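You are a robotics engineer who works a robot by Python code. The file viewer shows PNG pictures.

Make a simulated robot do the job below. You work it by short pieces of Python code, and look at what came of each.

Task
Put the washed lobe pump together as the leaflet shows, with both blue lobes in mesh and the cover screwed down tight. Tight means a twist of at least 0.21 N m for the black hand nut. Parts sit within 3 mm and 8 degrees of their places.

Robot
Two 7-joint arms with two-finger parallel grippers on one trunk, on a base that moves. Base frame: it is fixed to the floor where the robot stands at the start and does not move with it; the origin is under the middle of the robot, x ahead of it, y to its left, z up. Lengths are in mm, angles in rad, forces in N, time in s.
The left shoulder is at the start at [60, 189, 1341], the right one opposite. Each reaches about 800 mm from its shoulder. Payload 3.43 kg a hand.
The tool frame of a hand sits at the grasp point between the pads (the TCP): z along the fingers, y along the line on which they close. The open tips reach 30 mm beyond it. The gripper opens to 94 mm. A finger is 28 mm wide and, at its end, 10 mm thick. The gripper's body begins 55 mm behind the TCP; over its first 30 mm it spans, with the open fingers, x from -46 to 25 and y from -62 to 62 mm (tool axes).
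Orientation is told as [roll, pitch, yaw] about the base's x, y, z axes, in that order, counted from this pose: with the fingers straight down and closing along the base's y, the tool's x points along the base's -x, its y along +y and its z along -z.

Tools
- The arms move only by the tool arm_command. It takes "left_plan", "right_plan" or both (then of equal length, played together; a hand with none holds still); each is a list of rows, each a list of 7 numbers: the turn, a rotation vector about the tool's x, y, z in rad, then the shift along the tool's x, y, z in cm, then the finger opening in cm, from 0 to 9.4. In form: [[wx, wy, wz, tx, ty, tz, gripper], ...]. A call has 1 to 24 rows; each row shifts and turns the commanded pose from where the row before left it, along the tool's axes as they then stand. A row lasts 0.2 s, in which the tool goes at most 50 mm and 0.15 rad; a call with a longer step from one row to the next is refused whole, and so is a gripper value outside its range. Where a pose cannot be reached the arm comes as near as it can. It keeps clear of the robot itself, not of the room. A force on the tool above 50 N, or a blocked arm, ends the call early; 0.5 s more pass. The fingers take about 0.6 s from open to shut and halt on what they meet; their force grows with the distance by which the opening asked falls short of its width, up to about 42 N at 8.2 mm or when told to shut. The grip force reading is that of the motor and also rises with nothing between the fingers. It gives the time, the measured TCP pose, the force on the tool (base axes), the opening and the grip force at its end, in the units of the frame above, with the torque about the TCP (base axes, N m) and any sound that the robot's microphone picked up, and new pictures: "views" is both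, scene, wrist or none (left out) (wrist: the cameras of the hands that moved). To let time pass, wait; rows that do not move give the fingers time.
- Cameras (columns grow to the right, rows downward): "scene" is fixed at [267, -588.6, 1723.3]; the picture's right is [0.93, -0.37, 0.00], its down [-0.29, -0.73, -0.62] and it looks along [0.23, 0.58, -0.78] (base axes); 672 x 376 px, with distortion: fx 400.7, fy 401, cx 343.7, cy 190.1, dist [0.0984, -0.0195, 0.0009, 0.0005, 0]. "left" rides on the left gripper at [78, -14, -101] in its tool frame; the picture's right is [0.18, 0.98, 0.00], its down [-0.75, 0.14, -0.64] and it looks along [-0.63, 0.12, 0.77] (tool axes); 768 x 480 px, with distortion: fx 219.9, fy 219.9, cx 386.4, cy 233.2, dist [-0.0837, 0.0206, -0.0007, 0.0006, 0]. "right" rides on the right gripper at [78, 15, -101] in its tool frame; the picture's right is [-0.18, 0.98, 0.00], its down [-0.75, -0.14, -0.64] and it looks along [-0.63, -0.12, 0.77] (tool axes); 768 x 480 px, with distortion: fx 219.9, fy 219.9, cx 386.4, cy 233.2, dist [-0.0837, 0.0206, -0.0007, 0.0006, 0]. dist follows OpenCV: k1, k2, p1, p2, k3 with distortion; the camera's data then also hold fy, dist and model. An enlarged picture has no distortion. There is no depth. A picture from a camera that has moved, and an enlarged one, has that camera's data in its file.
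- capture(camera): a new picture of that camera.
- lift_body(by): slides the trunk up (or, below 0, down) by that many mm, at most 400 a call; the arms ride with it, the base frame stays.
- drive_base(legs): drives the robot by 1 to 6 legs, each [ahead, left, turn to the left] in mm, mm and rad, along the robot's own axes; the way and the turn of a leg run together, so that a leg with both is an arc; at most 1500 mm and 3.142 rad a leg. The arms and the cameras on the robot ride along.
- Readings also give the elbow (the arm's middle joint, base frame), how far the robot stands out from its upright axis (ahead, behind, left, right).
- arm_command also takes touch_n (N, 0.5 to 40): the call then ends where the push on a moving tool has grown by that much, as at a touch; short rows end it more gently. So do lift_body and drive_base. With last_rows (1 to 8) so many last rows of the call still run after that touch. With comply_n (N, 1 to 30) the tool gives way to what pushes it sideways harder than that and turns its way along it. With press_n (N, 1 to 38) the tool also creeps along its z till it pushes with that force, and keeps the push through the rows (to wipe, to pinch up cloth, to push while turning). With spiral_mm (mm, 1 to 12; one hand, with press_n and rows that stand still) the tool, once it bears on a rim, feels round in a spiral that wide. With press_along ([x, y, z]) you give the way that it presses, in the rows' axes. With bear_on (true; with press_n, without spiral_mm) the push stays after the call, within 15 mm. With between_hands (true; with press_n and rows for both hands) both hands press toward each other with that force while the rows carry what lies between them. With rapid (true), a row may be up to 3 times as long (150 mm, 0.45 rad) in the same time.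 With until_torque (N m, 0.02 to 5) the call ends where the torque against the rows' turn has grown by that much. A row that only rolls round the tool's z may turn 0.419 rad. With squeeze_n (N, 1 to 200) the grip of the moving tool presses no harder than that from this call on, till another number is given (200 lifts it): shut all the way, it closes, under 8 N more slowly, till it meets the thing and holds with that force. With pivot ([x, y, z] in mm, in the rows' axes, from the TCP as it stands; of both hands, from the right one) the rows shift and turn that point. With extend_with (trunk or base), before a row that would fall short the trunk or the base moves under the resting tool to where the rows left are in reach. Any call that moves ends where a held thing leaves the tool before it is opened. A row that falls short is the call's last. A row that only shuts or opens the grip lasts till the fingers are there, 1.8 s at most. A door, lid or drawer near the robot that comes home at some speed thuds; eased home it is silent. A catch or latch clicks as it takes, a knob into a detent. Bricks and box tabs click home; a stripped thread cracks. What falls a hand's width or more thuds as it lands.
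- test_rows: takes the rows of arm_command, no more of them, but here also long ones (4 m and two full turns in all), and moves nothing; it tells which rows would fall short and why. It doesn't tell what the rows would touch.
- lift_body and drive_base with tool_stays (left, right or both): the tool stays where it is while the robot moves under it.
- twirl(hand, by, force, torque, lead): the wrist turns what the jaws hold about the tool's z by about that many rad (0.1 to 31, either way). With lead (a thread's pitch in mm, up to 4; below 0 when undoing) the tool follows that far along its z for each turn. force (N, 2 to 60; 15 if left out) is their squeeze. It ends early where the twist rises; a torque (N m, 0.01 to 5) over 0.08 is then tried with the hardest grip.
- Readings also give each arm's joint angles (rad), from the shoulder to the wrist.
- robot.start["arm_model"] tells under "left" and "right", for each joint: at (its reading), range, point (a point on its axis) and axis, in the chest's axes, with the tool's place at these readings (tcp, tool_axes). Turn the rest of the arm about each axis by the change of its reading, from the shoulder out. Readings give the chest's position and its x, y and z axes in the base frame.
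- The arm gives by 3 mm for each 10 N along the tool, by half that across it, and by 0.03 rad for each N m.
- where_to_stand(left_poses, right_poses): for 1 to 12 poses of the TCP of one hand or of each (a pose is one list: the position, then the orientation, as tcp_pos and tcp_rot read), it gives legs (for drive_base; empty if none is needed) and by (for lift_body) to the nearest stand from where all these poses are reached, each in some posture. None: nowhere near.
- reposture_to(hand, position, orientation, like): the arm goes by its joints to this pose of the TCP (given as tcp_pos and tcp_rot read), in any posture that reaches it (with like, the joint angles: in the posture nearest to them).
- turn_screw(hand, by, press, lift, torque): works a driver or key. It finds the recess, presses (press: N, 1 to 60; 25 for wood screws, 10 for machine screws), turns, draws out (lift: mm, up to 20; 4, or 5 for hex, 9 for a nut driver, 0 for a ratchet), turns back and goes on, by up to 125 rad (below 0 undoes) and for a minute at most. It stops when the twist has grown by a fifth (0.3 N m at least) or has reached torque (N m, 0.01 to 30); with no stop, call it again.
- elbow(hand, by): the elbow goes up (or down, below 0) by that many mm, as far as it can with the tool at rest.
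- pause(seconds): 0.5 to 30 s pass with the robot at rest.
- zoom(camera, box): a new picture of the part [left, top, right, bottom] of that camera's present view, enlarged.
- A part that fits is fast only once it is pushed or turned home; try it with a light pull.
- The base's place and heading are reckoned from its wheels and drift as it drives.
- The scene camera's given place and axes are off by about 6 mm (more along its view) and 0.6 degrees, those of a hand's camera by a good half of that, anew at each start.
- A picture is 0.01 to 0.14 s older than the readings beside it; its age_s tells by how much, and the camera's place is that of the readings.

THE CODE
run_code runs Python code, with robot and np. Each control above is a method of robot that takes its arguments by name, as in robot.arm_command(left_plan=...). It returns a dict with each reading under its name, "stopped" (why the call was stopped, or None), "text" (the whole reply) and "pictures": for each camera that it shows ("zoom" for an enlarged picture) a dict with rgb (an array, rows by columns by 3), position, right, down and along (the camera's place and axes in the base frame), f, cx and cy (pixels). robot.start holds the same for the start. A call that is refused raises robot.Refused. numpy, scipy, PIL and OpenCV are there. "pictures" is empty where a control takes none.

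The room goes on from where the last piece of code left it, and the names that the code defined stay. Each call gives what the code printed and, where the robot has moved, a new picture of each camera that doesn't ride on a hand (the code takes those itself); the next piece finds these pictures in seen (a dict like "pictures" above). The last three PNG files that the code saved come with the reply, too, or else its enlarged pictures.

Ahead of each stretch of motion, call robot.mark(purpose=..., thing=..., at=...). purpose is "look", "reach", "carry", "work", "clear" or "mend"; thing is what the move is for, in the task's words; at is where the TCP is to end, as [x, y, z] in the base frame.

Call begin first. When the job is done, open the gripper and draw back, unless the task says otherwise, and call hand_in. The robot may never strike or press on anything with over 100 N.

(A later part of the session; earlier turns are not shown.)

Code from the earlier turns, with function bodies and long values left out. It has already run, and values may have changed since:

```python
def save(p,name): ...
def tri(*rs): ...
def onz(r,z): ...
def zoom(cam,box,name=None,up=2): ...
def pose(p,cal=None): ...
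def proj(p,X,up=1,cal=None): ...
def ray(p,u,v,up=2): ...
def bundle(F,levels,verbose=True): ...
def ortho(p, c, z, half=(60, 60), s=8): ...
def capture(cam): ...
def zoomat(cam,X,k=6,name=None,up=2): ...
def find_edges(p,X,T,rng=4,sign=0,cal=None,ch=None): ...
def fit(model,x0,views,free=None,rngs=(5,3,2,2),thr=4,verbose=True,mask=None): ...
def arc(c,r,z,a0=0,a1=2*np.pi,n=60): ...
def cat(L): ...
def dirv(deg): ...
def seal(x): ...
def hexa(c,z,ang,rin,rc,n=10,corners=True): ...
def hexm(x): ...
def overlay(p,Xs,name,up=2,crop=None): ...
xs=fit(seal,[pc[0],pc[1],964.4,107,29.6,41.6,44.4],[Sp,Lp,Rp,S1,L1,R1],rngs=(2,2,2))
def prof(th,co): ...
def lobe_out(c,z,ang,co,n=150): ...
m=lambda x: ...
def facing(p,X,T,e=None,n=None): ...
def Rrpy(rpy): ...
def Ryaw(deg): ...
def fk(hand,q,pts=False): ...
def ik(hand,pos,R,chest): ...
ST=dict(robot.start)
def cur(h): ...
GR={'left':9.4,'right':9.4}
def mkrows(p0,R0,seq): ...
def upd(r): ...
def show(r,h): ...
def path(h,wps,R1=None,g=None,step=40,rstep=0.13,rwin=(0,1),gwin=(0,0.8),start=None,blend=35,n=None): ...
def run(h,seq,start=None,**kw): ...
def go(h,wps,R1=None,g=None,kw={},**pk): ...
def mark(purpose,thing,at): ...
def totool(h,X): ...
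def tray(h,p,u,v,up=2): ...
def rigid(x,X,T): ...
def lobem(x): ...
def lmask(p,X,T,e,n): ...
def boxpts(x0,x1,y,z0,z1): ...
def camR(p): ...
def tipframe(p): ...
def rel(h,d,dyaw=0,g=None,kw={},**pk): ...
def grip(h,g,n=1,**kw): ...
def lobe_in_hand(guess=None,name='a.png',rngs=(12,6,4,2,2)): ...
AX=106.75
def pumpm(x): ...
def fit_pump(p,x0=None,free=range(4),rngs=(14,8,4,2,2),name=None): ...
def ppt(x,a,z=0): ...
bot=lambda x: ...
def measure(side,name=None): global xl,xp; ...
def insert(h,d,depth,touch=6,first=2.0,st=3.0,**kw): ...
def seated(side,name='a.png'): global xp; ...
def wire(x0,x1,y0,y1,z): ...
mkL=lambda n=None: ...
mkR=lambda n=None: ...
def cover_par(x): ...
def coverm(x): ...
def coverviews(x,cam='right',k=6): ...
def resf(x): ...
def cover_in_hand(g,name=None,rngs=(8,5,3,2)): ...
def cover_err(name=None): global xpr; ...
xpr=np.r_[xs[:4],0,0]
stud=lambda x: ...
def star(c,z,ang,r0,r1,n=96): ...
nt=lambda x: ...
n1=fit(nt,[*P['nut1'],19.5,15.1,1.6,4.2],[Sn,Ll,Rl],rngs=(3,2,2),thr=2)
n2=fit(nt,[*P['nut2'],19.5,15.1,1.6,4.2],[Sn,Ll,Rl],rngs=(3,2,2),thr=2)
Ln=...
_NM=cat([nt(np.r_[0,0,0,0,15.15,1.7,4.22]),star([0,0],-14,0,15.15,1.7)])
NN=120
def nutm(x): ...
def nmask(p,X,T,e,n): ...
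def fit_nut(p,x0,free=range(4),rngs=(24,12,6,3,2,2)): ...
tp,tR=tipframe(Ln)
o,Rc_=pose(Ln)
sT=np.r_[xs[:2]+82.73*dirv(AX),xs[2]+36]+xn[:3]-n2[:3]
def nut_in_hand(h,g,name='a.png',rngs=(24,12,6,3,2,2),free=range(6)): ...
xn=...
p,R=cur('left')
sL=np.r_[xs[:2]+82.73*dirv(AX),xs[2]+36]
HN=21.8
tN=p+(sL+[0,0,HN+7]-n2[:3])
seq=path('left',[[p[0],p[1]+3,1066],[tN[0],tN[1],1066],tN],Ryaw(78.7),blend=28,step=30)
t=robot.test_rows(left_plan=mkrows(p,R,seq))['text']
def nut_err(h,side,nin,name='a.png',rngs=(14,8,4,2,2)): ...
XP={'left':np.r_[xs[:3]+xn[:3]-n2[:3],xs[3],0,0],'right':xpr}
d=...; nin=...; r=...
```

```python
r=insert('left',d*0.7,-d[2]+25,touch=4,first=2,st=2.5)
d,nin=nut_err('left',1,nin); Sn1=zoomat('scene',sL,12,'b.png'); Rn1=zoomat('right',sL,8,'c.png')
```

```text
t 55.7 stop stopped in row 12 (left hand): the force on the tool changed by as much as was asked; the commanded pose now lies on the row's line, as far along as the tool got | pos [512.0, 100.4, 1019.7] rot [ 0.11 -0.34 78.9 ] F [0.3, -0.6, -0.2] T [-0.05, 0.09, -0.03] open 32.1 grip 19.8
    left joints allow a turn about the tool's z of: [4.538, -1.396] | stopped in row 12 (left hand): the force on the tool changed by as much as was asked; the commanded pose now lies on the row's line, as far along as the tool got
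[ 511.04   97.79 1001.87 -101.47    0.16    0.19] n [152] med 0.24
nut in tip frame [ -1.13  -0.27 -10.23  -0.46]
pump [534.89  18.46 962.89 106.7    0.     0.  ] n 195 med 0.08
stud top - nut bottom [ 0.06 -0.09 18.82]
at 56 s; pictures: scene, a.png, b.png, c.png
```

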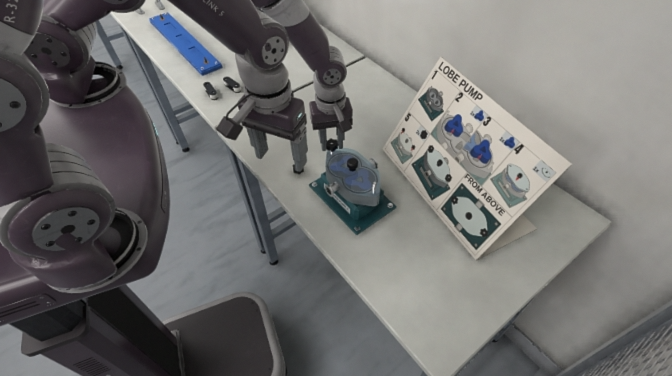

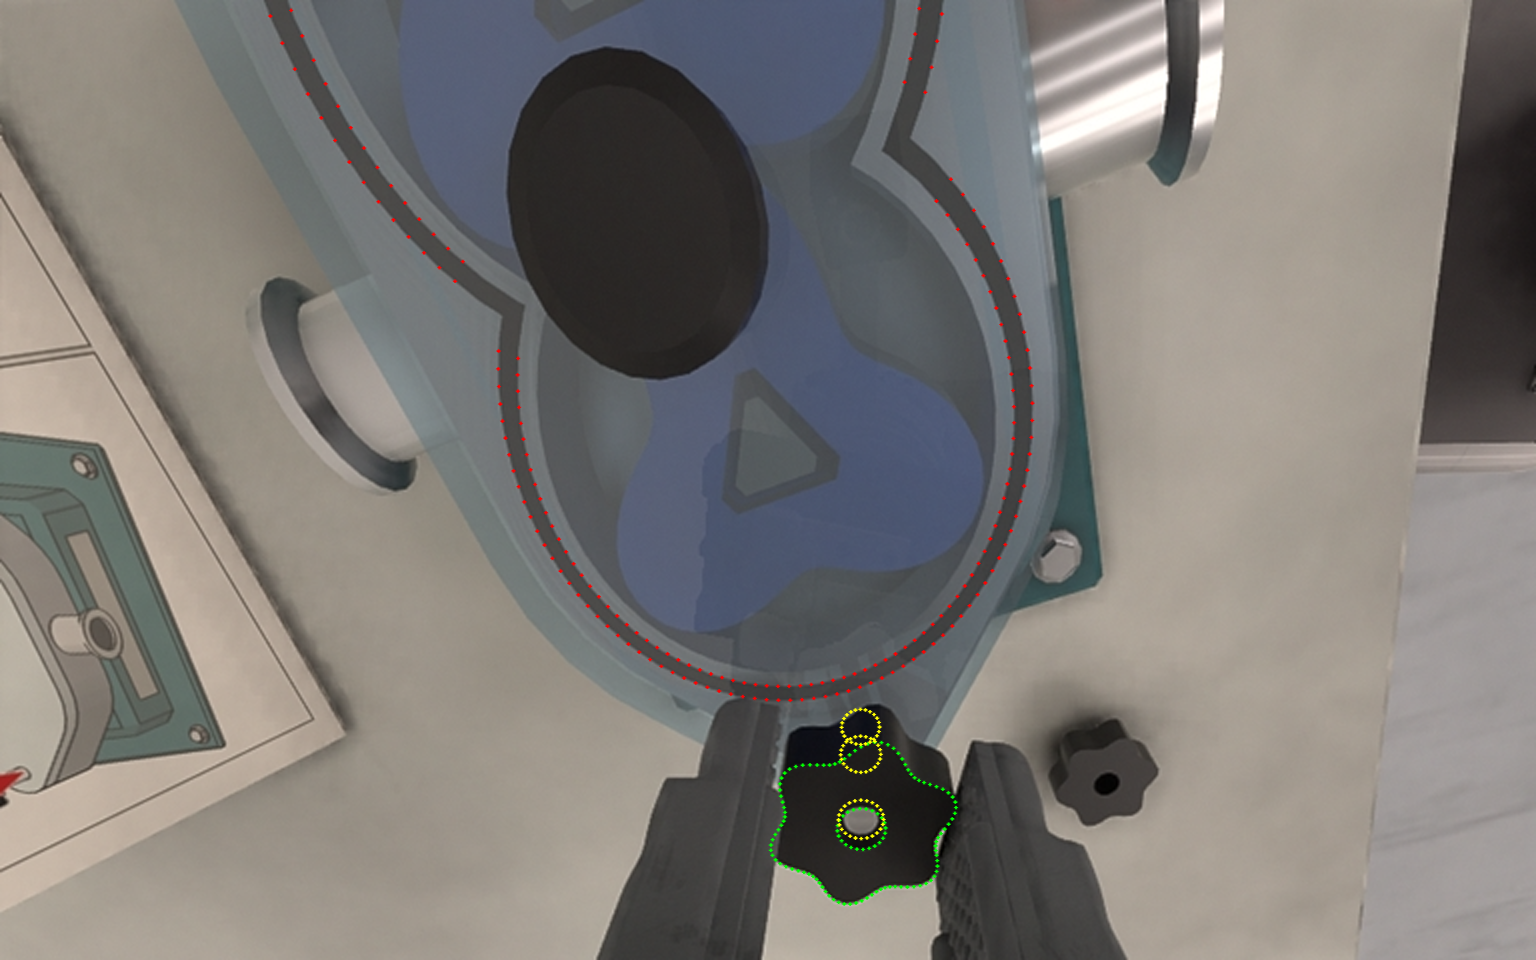

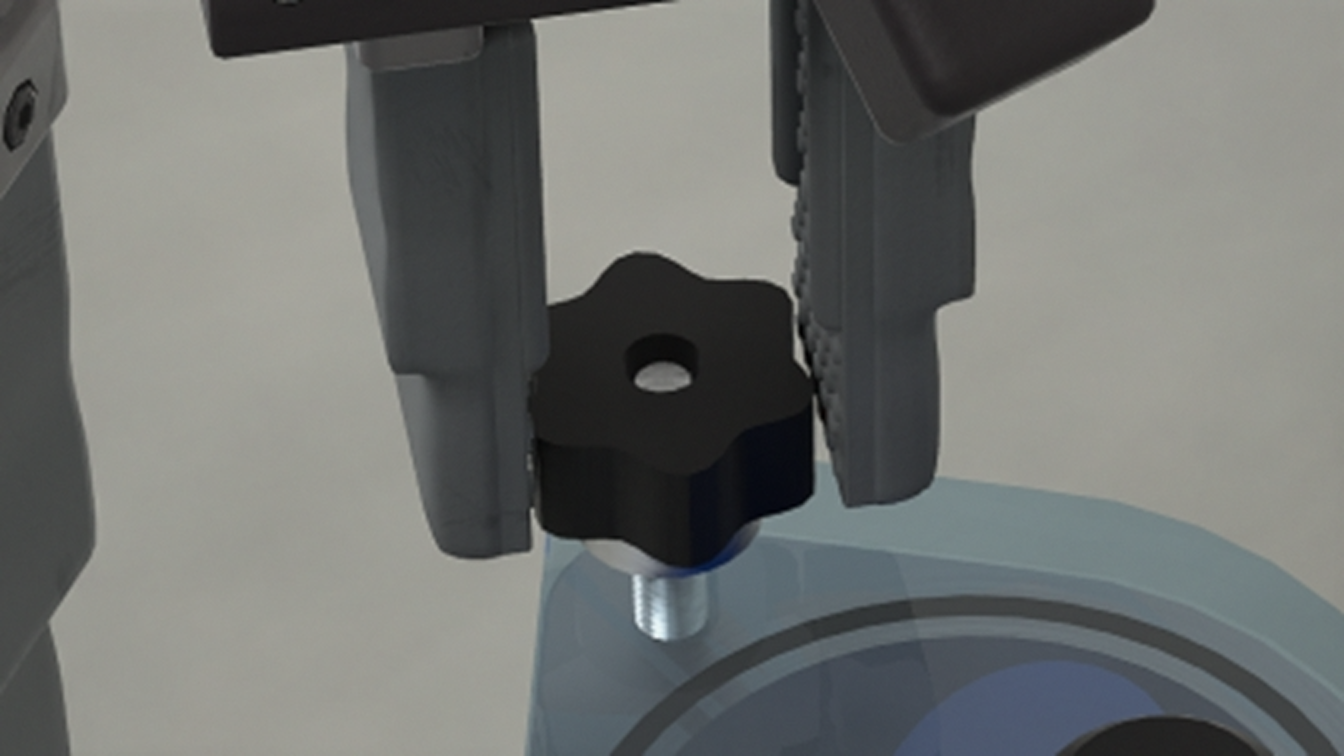

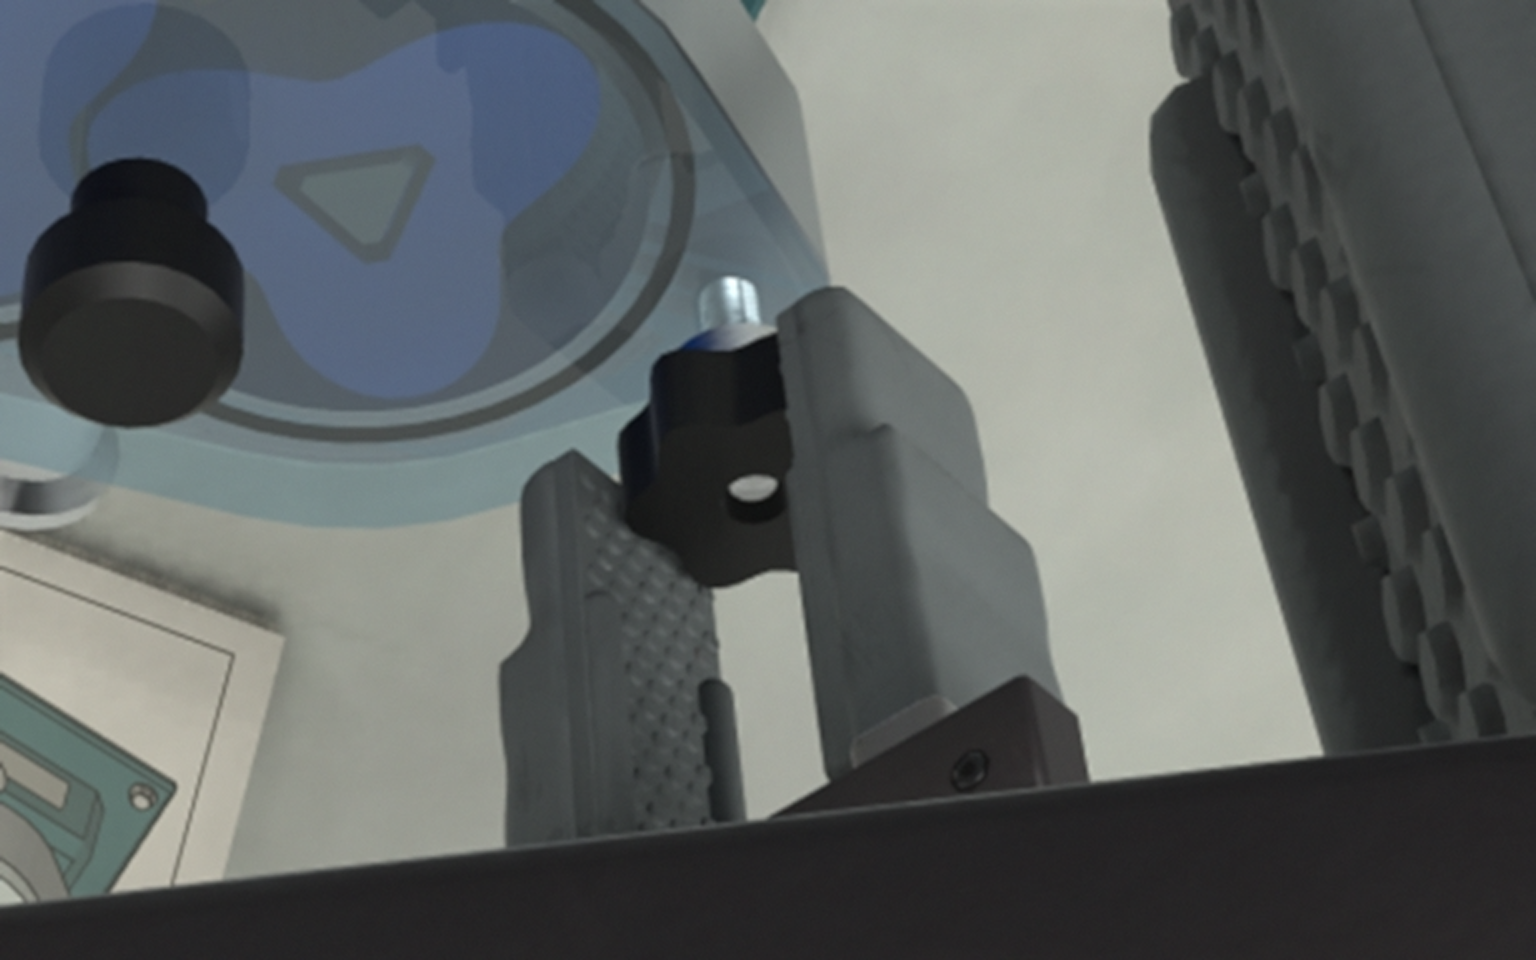

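```python
mark('work','first black hand nut',cur('left')[0]-[0,0,5])
def first_stroke(h,nin,total):
    piv=[float(nin[0]),float(nin[1]),20.0]; n=int(np.ceil(total/0.35))
    try: r=robot.arm_command(**{h+'_plan':[[0,0,total/n,0,0,0,0]]*n},pivot=piv,press_n=3,until_torque=0.2)
    except robot.Refused as e:
        print('refused',e); return None
    upd(r); show(r,h); return r
r=first_stroke('left',nin,3.14)
if r:
    XP['left'][:2]=[534.6,25.2]
    d,nin=nut_err('left',1,nin); Sn1=zoomat('scene',sL,12,'b.png'); Rn1=zoomat('right',sL,8,'c.png'); print(r['left_joint angles'])
```

```text
t 58.0 stop None | pos [512.5, 103.5, 1018.9] rot [  -0.46    0.34 -100.84] F [-5.2, -0.8, 4.1] T [0.02, -0.06, 0.04] open 32.1 grip 20.8
    left joints allow a turn about the tool's z of: [1.396, -4.538]
[ 513.15  104.81 1000.66   78.88    0.02    0.07] n [153] med 0.23
nut in tip frame [ -0.89  -0.35 -10.49  -0.32]
pump [536.9   25.57 962.41 106.71   0.     0.  ] n 66 med 0.06
stud top - nut bottom [-0.04  0.   19.56]
[-0.19, 0.967, 0.342, 1.293, -0.01, 0.545, -1.564]
at 58 s; pictures: scene, a.png, b.png, c.png
```

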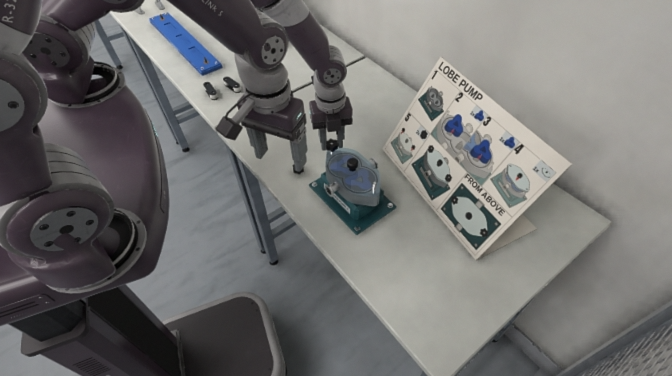

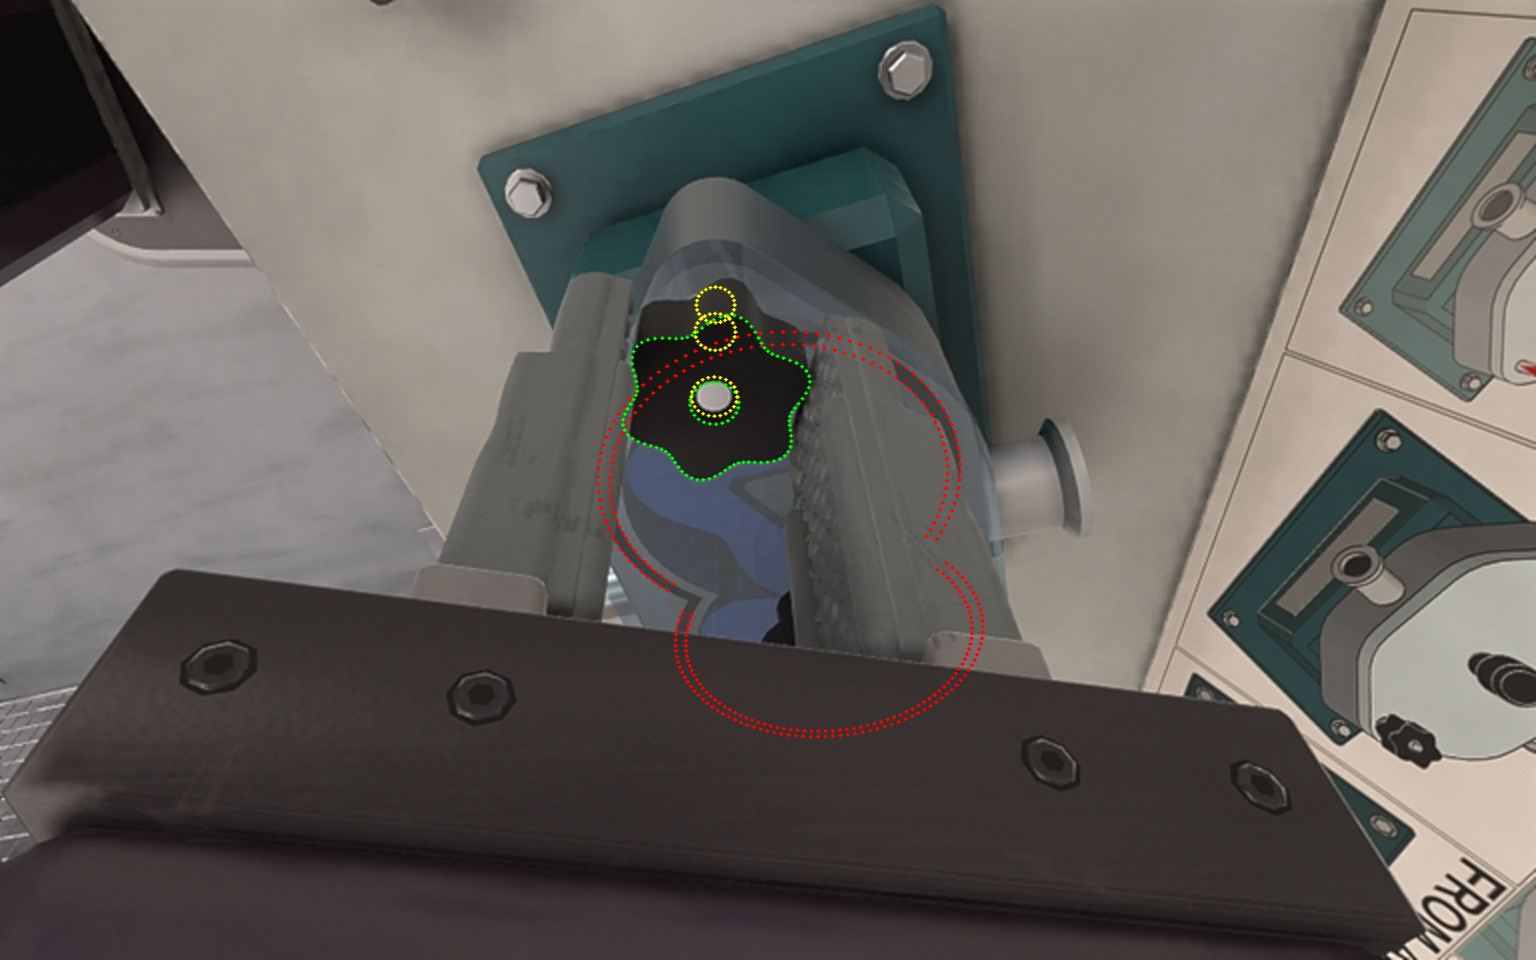

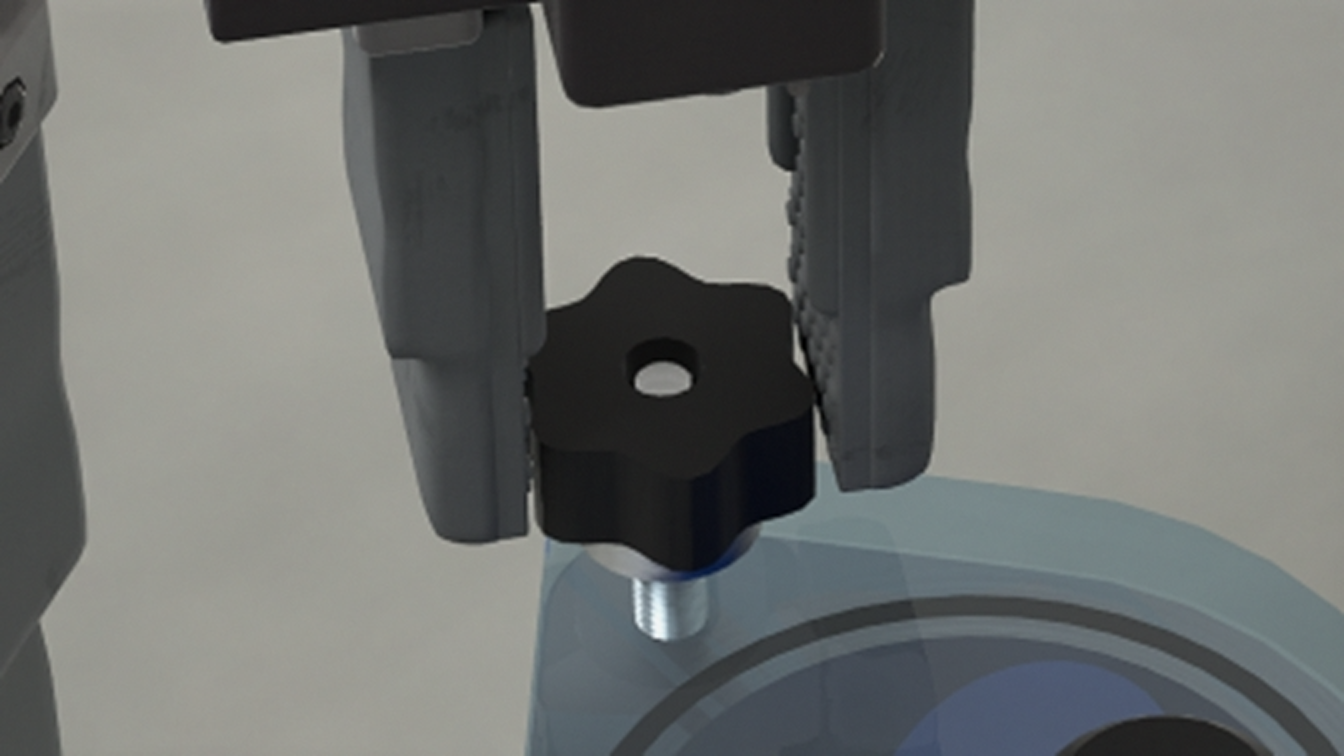

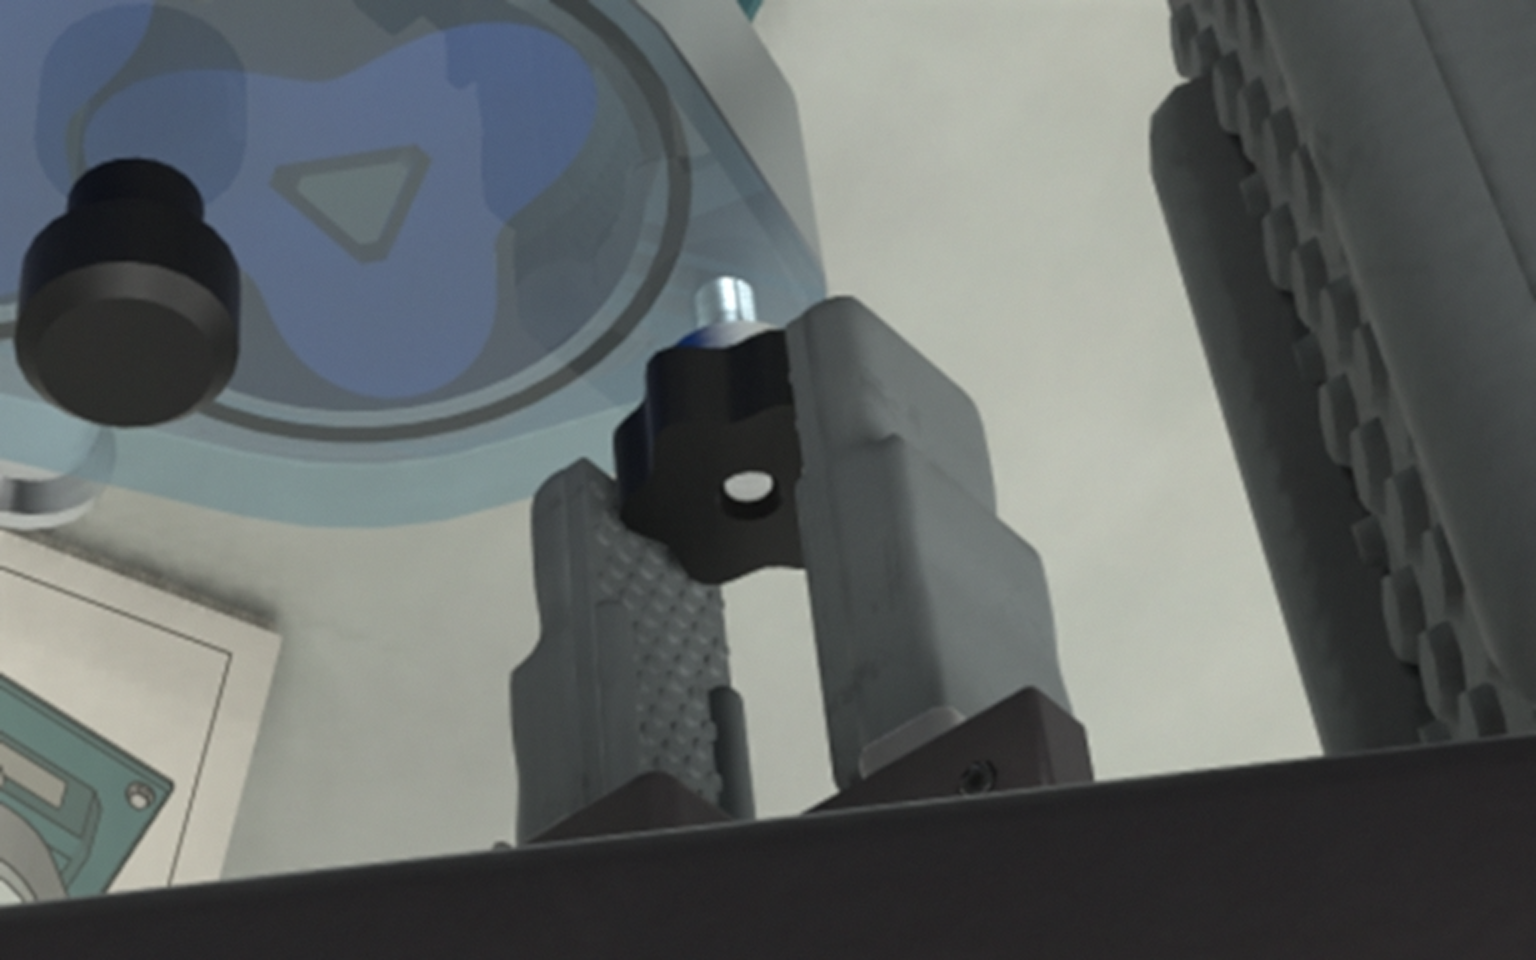

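```python
def swing_back(h,nin,ang,dz=1.0):
    p,R=cur(h); Fw=np.array(ST[h+'_wrist_force']); sh=np.r_[nin[0],nin[1],dz]+np.r_[Fw[:2]*0.12,0]@R
    n=int(np.ceil(ang/0.4))
    rows=[[0,0,0,0,0,0,4.1],[0,0,-0.1,*map(float,sh/10),4.1]]+[[0,0,-(ang-0.1)/n,0,0,0,4.1]]*n
    r=upd(robot.arm_command(**{h+'_plan':rows})); GR[h]=4.1; show(r,h); return r
r=swing_back('left',nin,np.pi)
XP['left'][:2]=[535,18.5]
d,nin=nut_err('left',1,np.r_[0,0,-12.5,0])
if np.hypot(*nin[:2])<1.0:
    r=upd(robot.twirl(hand='left',by=30,force=15,torque=0.3,lead=1.25)); print(r['text'])
    Sn1=zoomat('scene',sL,12,'b.png'); Rn1=zoomat('right',sL,8,'c.png')
```

```text
t 61.1 stop None | pos [512.9, 102.2, 1017.6] rot [ 0.23 -0.11 79.07] F [-0.5, -0.4, 0.3] T [0.02, 0.03, -0.01] open 41.5 grip 0.1
    left joints allow a turn about the tool's z of: [4.538, -1.396]
[ 511.35   98.62 1000.51 -101.14    0.12    0.14] n [156] med 0.22
nut in tip frame [  1.03   0.64 -12.02  -0.35]
pump [535.08  19.3  962.16 106.64   0.     0.  ] n 192 med 0.09
stud top - nut bottom [ 0.04 -0.05 19.45]
at 61 s; pictures: scene, a.png
```

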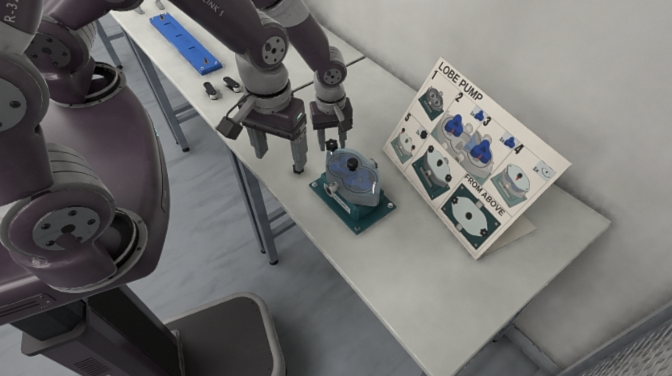

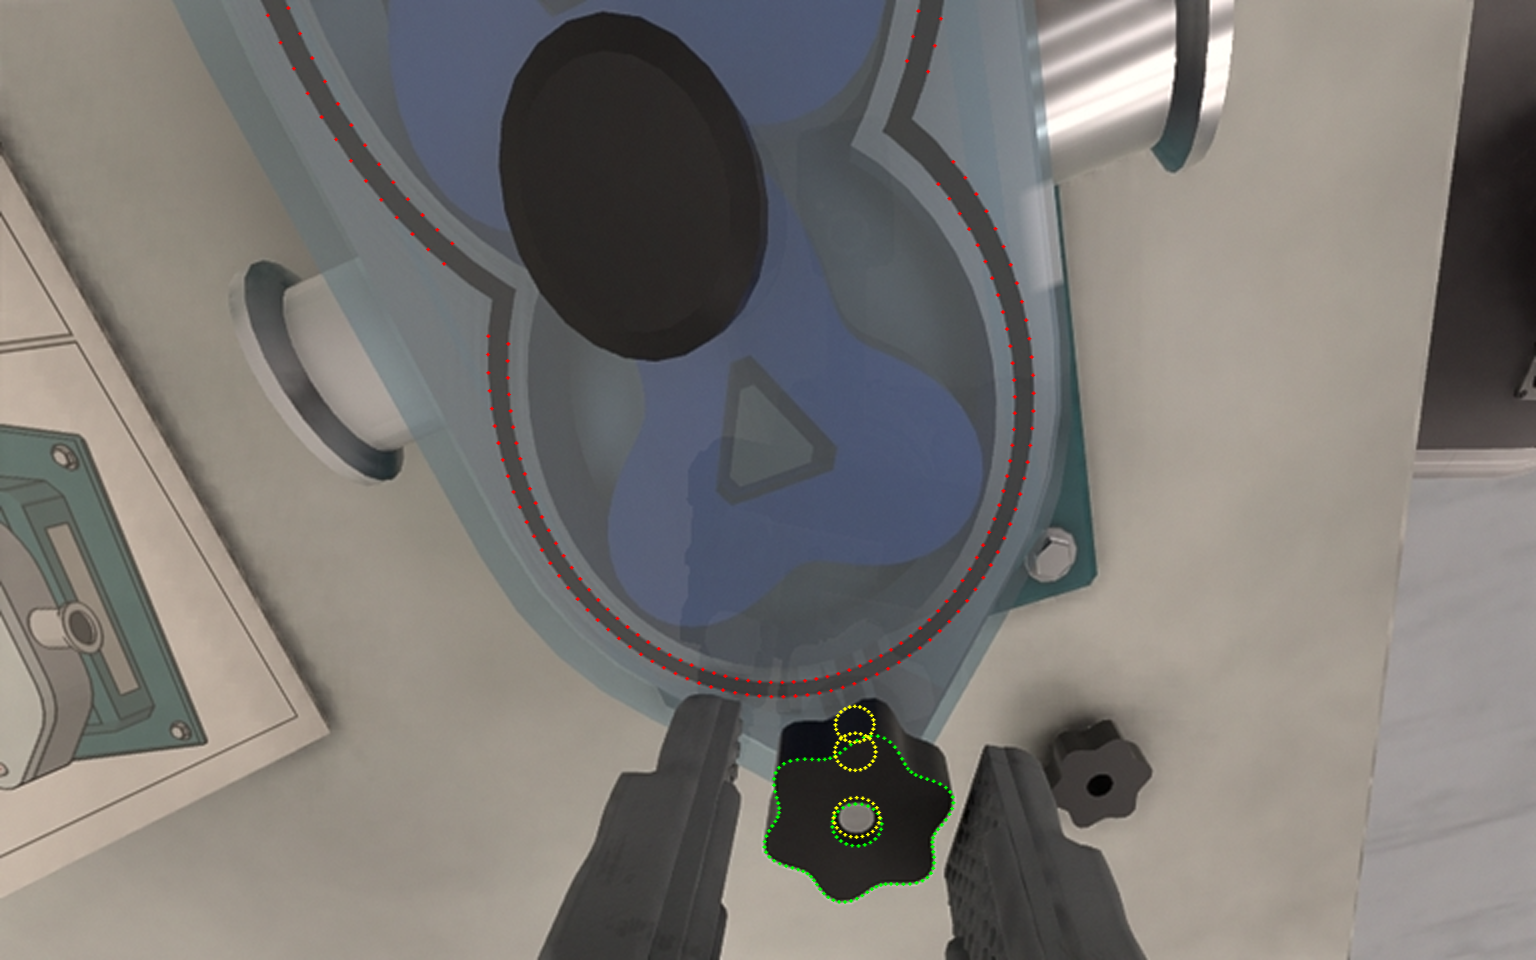

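```python
r=upd(robot.arm_command(left_plan=[[0,0,0,0.05,0.05,0,3.7],[0,0,0,0,0,0,0]],squeeze_n=15)); show(r,'left')
r=upd(robot.twirl(hand='left',by=30,force=15,torque=0.3,lead=1.25)); print(r['text'])
Sn1=zoomat('scene',sL,12,'b.png'); Rn1=zoomat('right',sL,8,'c.png'); zoomat('left',sL,3,'a.png');
```

```text
t 62.4 stop None | pos [512.8, 101.5, 1017.3] rot [ 0.4  -0.29 78.72] F [0.5, 1.7, -0.7] T [0.06, -0.03, 0.0] open 32.5 grip 12.5
    left joints allow a turn about the tool's z of: [4.538, -1.396]
time_s: 128.4
left_tcp_pos: [512.6, 101.3, 1013.7]
left_tcp_rot: [0.002, -0.009, 1.725]
left_wrist_force: [0.5, -0.2, -0.4]
left_mean force: [-0.24, 0.12, -0.01]
left_ft_torque: [0.01, 0.0, 0.0]
left_opening: 50.6
left_grasp_force: 0.0
left_joint angles: [-0.195, 0.908, 0.496, 1.178, -0.014, 0.565, 1.934]
left_elbow: [341.6, 133.3, 1431.7]
right_tcp_pos: [349.6, -84.0, 1217.3]
right_tcp_rot: [-0.009, -0.004, 0.786]
right_wrist_force: [-0.5, -0.5, -0.2]
right_mean force: [-0.44, -0.16, 0.1]
right_ft_torque: [0.02, 0.0, 0.01]
right_opening: 68.2
right_grasp_force: 0.0
right_joint angles: [-0.356, 0.122, 0.339, 2.07, -0.01, 0.604, -0.421]
right_elbow: [173.5, -146.1, 1627.2]
trunk travel left (down, up): [-913.0, 77.0]
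robot x, y, heading: [1.1, -2.6, 0.004]
stands out: [565.0, 230.0, 266.0, 273.0]
chest position: [3.5, -0.2, 1341.5]
chest axes: [[1.0, 0.0, -0.0018], [0.0, 1.0, 0.0001], [0.0018, -0.0001, 1.0]]
fingers rolled: 23.632
strokes: 11
stopped: the twist at the wrist rose to the torque asked for
at 128 s; pictures: scene, b.png, c.png, a.png
```

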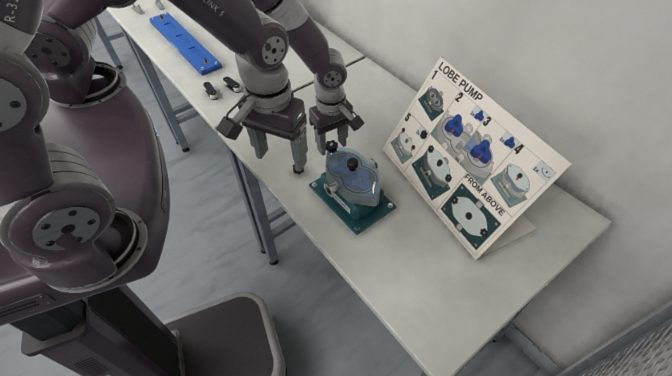

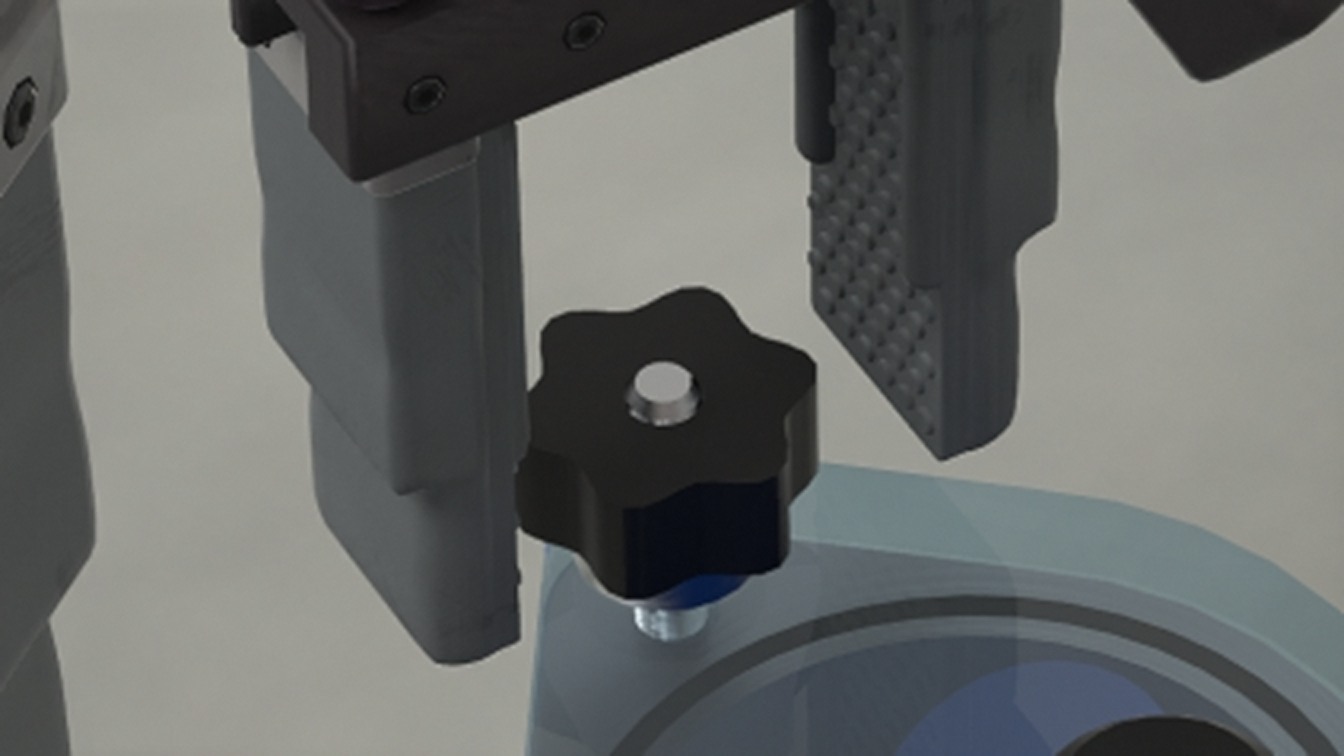

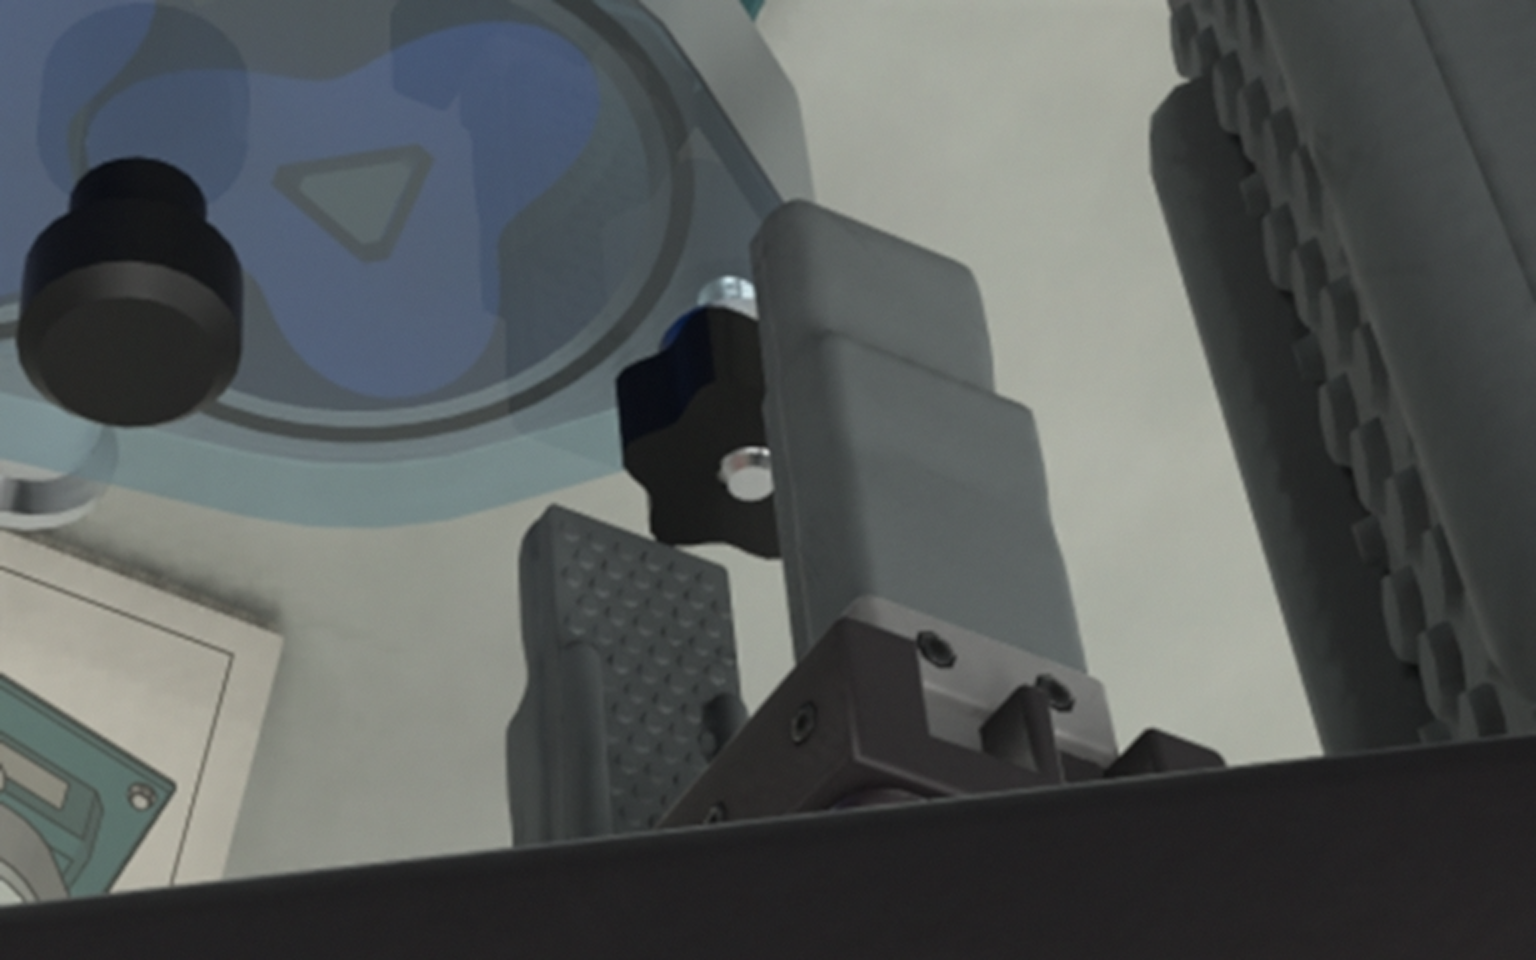

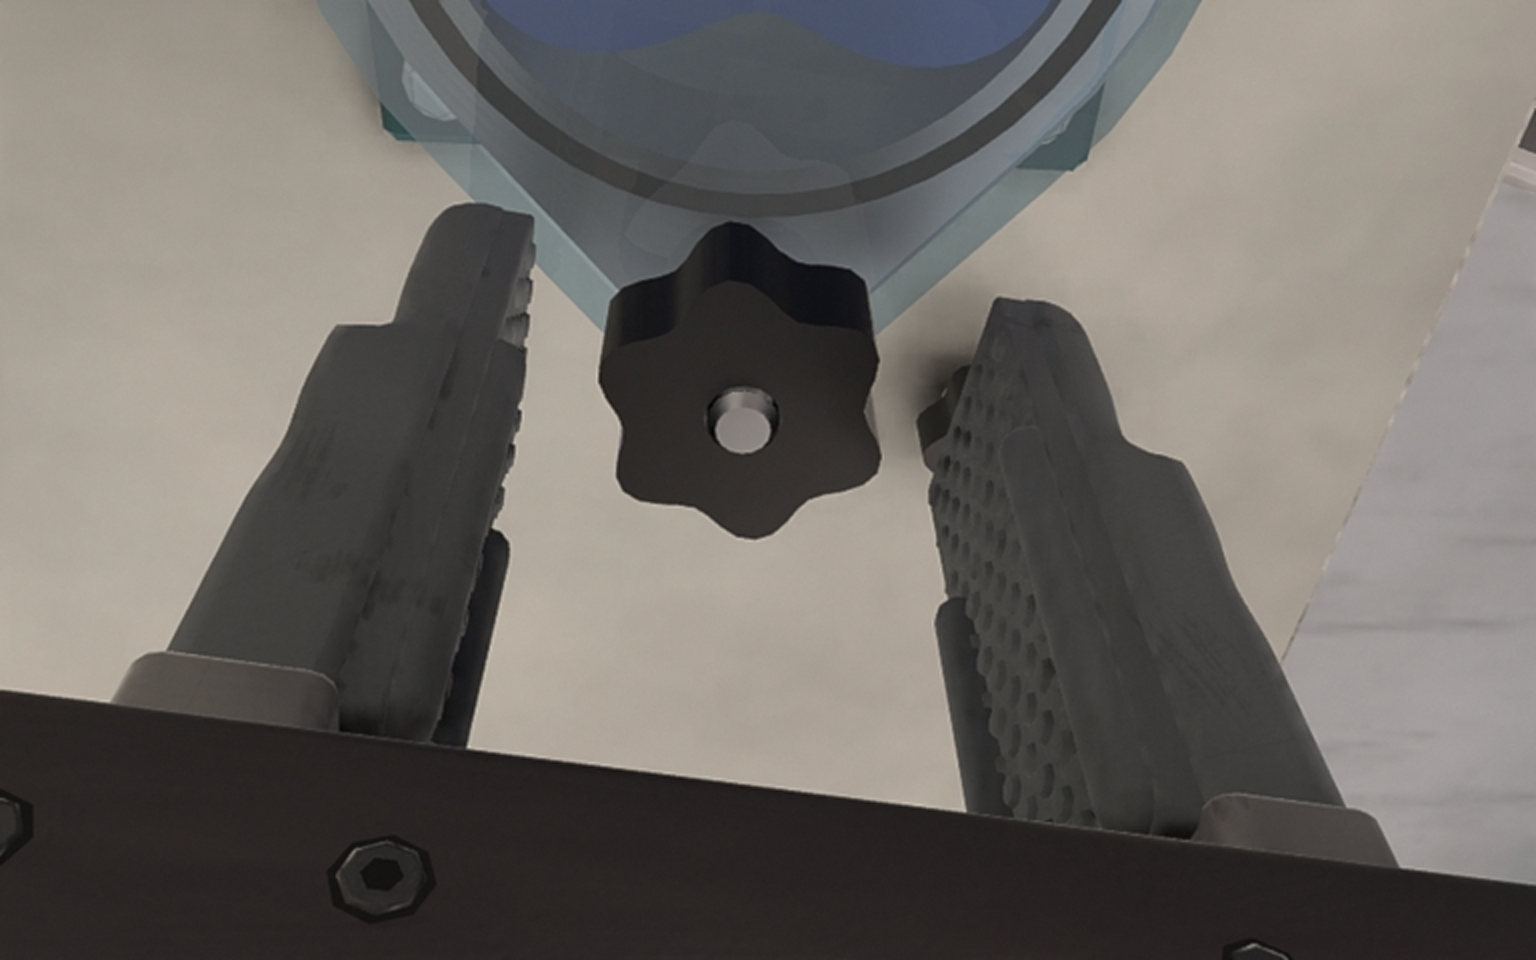

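```python
GR['left']=5.06
d,nin=nut_err('left',1,np.r_[0,0,-12,12],name=None)
p,R=cur('left'); pr,Rr=cur('right')
WR=np.array([1.5,-1.8,0]); gN=np.r_[n1[:2],903]+WR
sl=path('left',[[p[0],p[1],1085],[420,370,1170]],Ryaw(20),rwin=(0.2,1),blend=30)
sr=path('right',[[gN[0],gN[1],1030],gN+[0,0,12]],Ryaw(n1[3]+60),5.2,rwin=(0,0.7),blend=70)
lag=6; sr=[(pr,Rr,GR['right'])]*lag+sr; sl=sl+[sl[-1]]*(len(sr)-len(sl))
rl=mkrows(p,R,sl); rr=mkrows(pr,Rr,sr)
t=robot.test_rows(left_plan=rl,right_plan=rr)['text']; print(len(rl),len(rr),t)
if 'every row' in t and d[2]>23.3:
    mark('reach','second black hand nut',gN)
    r=upd(robot.arm_command(left_plan=rl,right_plan=rr)); GR.update(right=5.2); show(r,'left'); show(r,'right'); print(r['right_joint angles'])
    xn,nin,_=nut_in_hand('right',[0,0,0,0],free=range(4))
```

```text
[514.46  96.96 996.53 -65.61   0.15   0.03] n [152] med 0.22
nut in tip frame [ -0.59  -0.49 -10.69  15.42]
pump [538.36  17.65 962.67 106.74   0.     0.  ] n 180 med 0.07
stud top - nut bottom [ 0.06 -0.09 23.95]
19 19 every row is in reach
t 133.2 stop None | pos [420.3, 368.3, 1169.5] rot [-0.17 -0.06 20.45] F [-0.4, -1.6, 0.2] T [0.02, -0.01, -0.01] open 50.6 grip 0.0
    left joints allow a turn about the tool's z of: [2.793, -2.967] | right joints allow a turn about the tool's z of: [3.491, -2.269]
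t 133.2 stop None | pos [429.4, 159.4, 917.5] rot [-0.06  0.   78.15] F [-0.1, 0.3, 0.1] T [0.01, -0.02, 0.0] open 52.0 grip 0.1
    left joints allow a turn about the tool's z of: [2.793, -2.967] | right joints allow a turn about the tool's z of: [3.491, -2.269]
[-0.754, 1.44, 0.188, 0.864, -0.002, 0.648, -0.609]
[ 432.75  159.26  884.49 -101.89    0.      0.  ] n [156] med 0.17
nut in tip frame [-3.21 -0.32  5.27 -0.02]
at 133 s; pictures: scene, a.png
```

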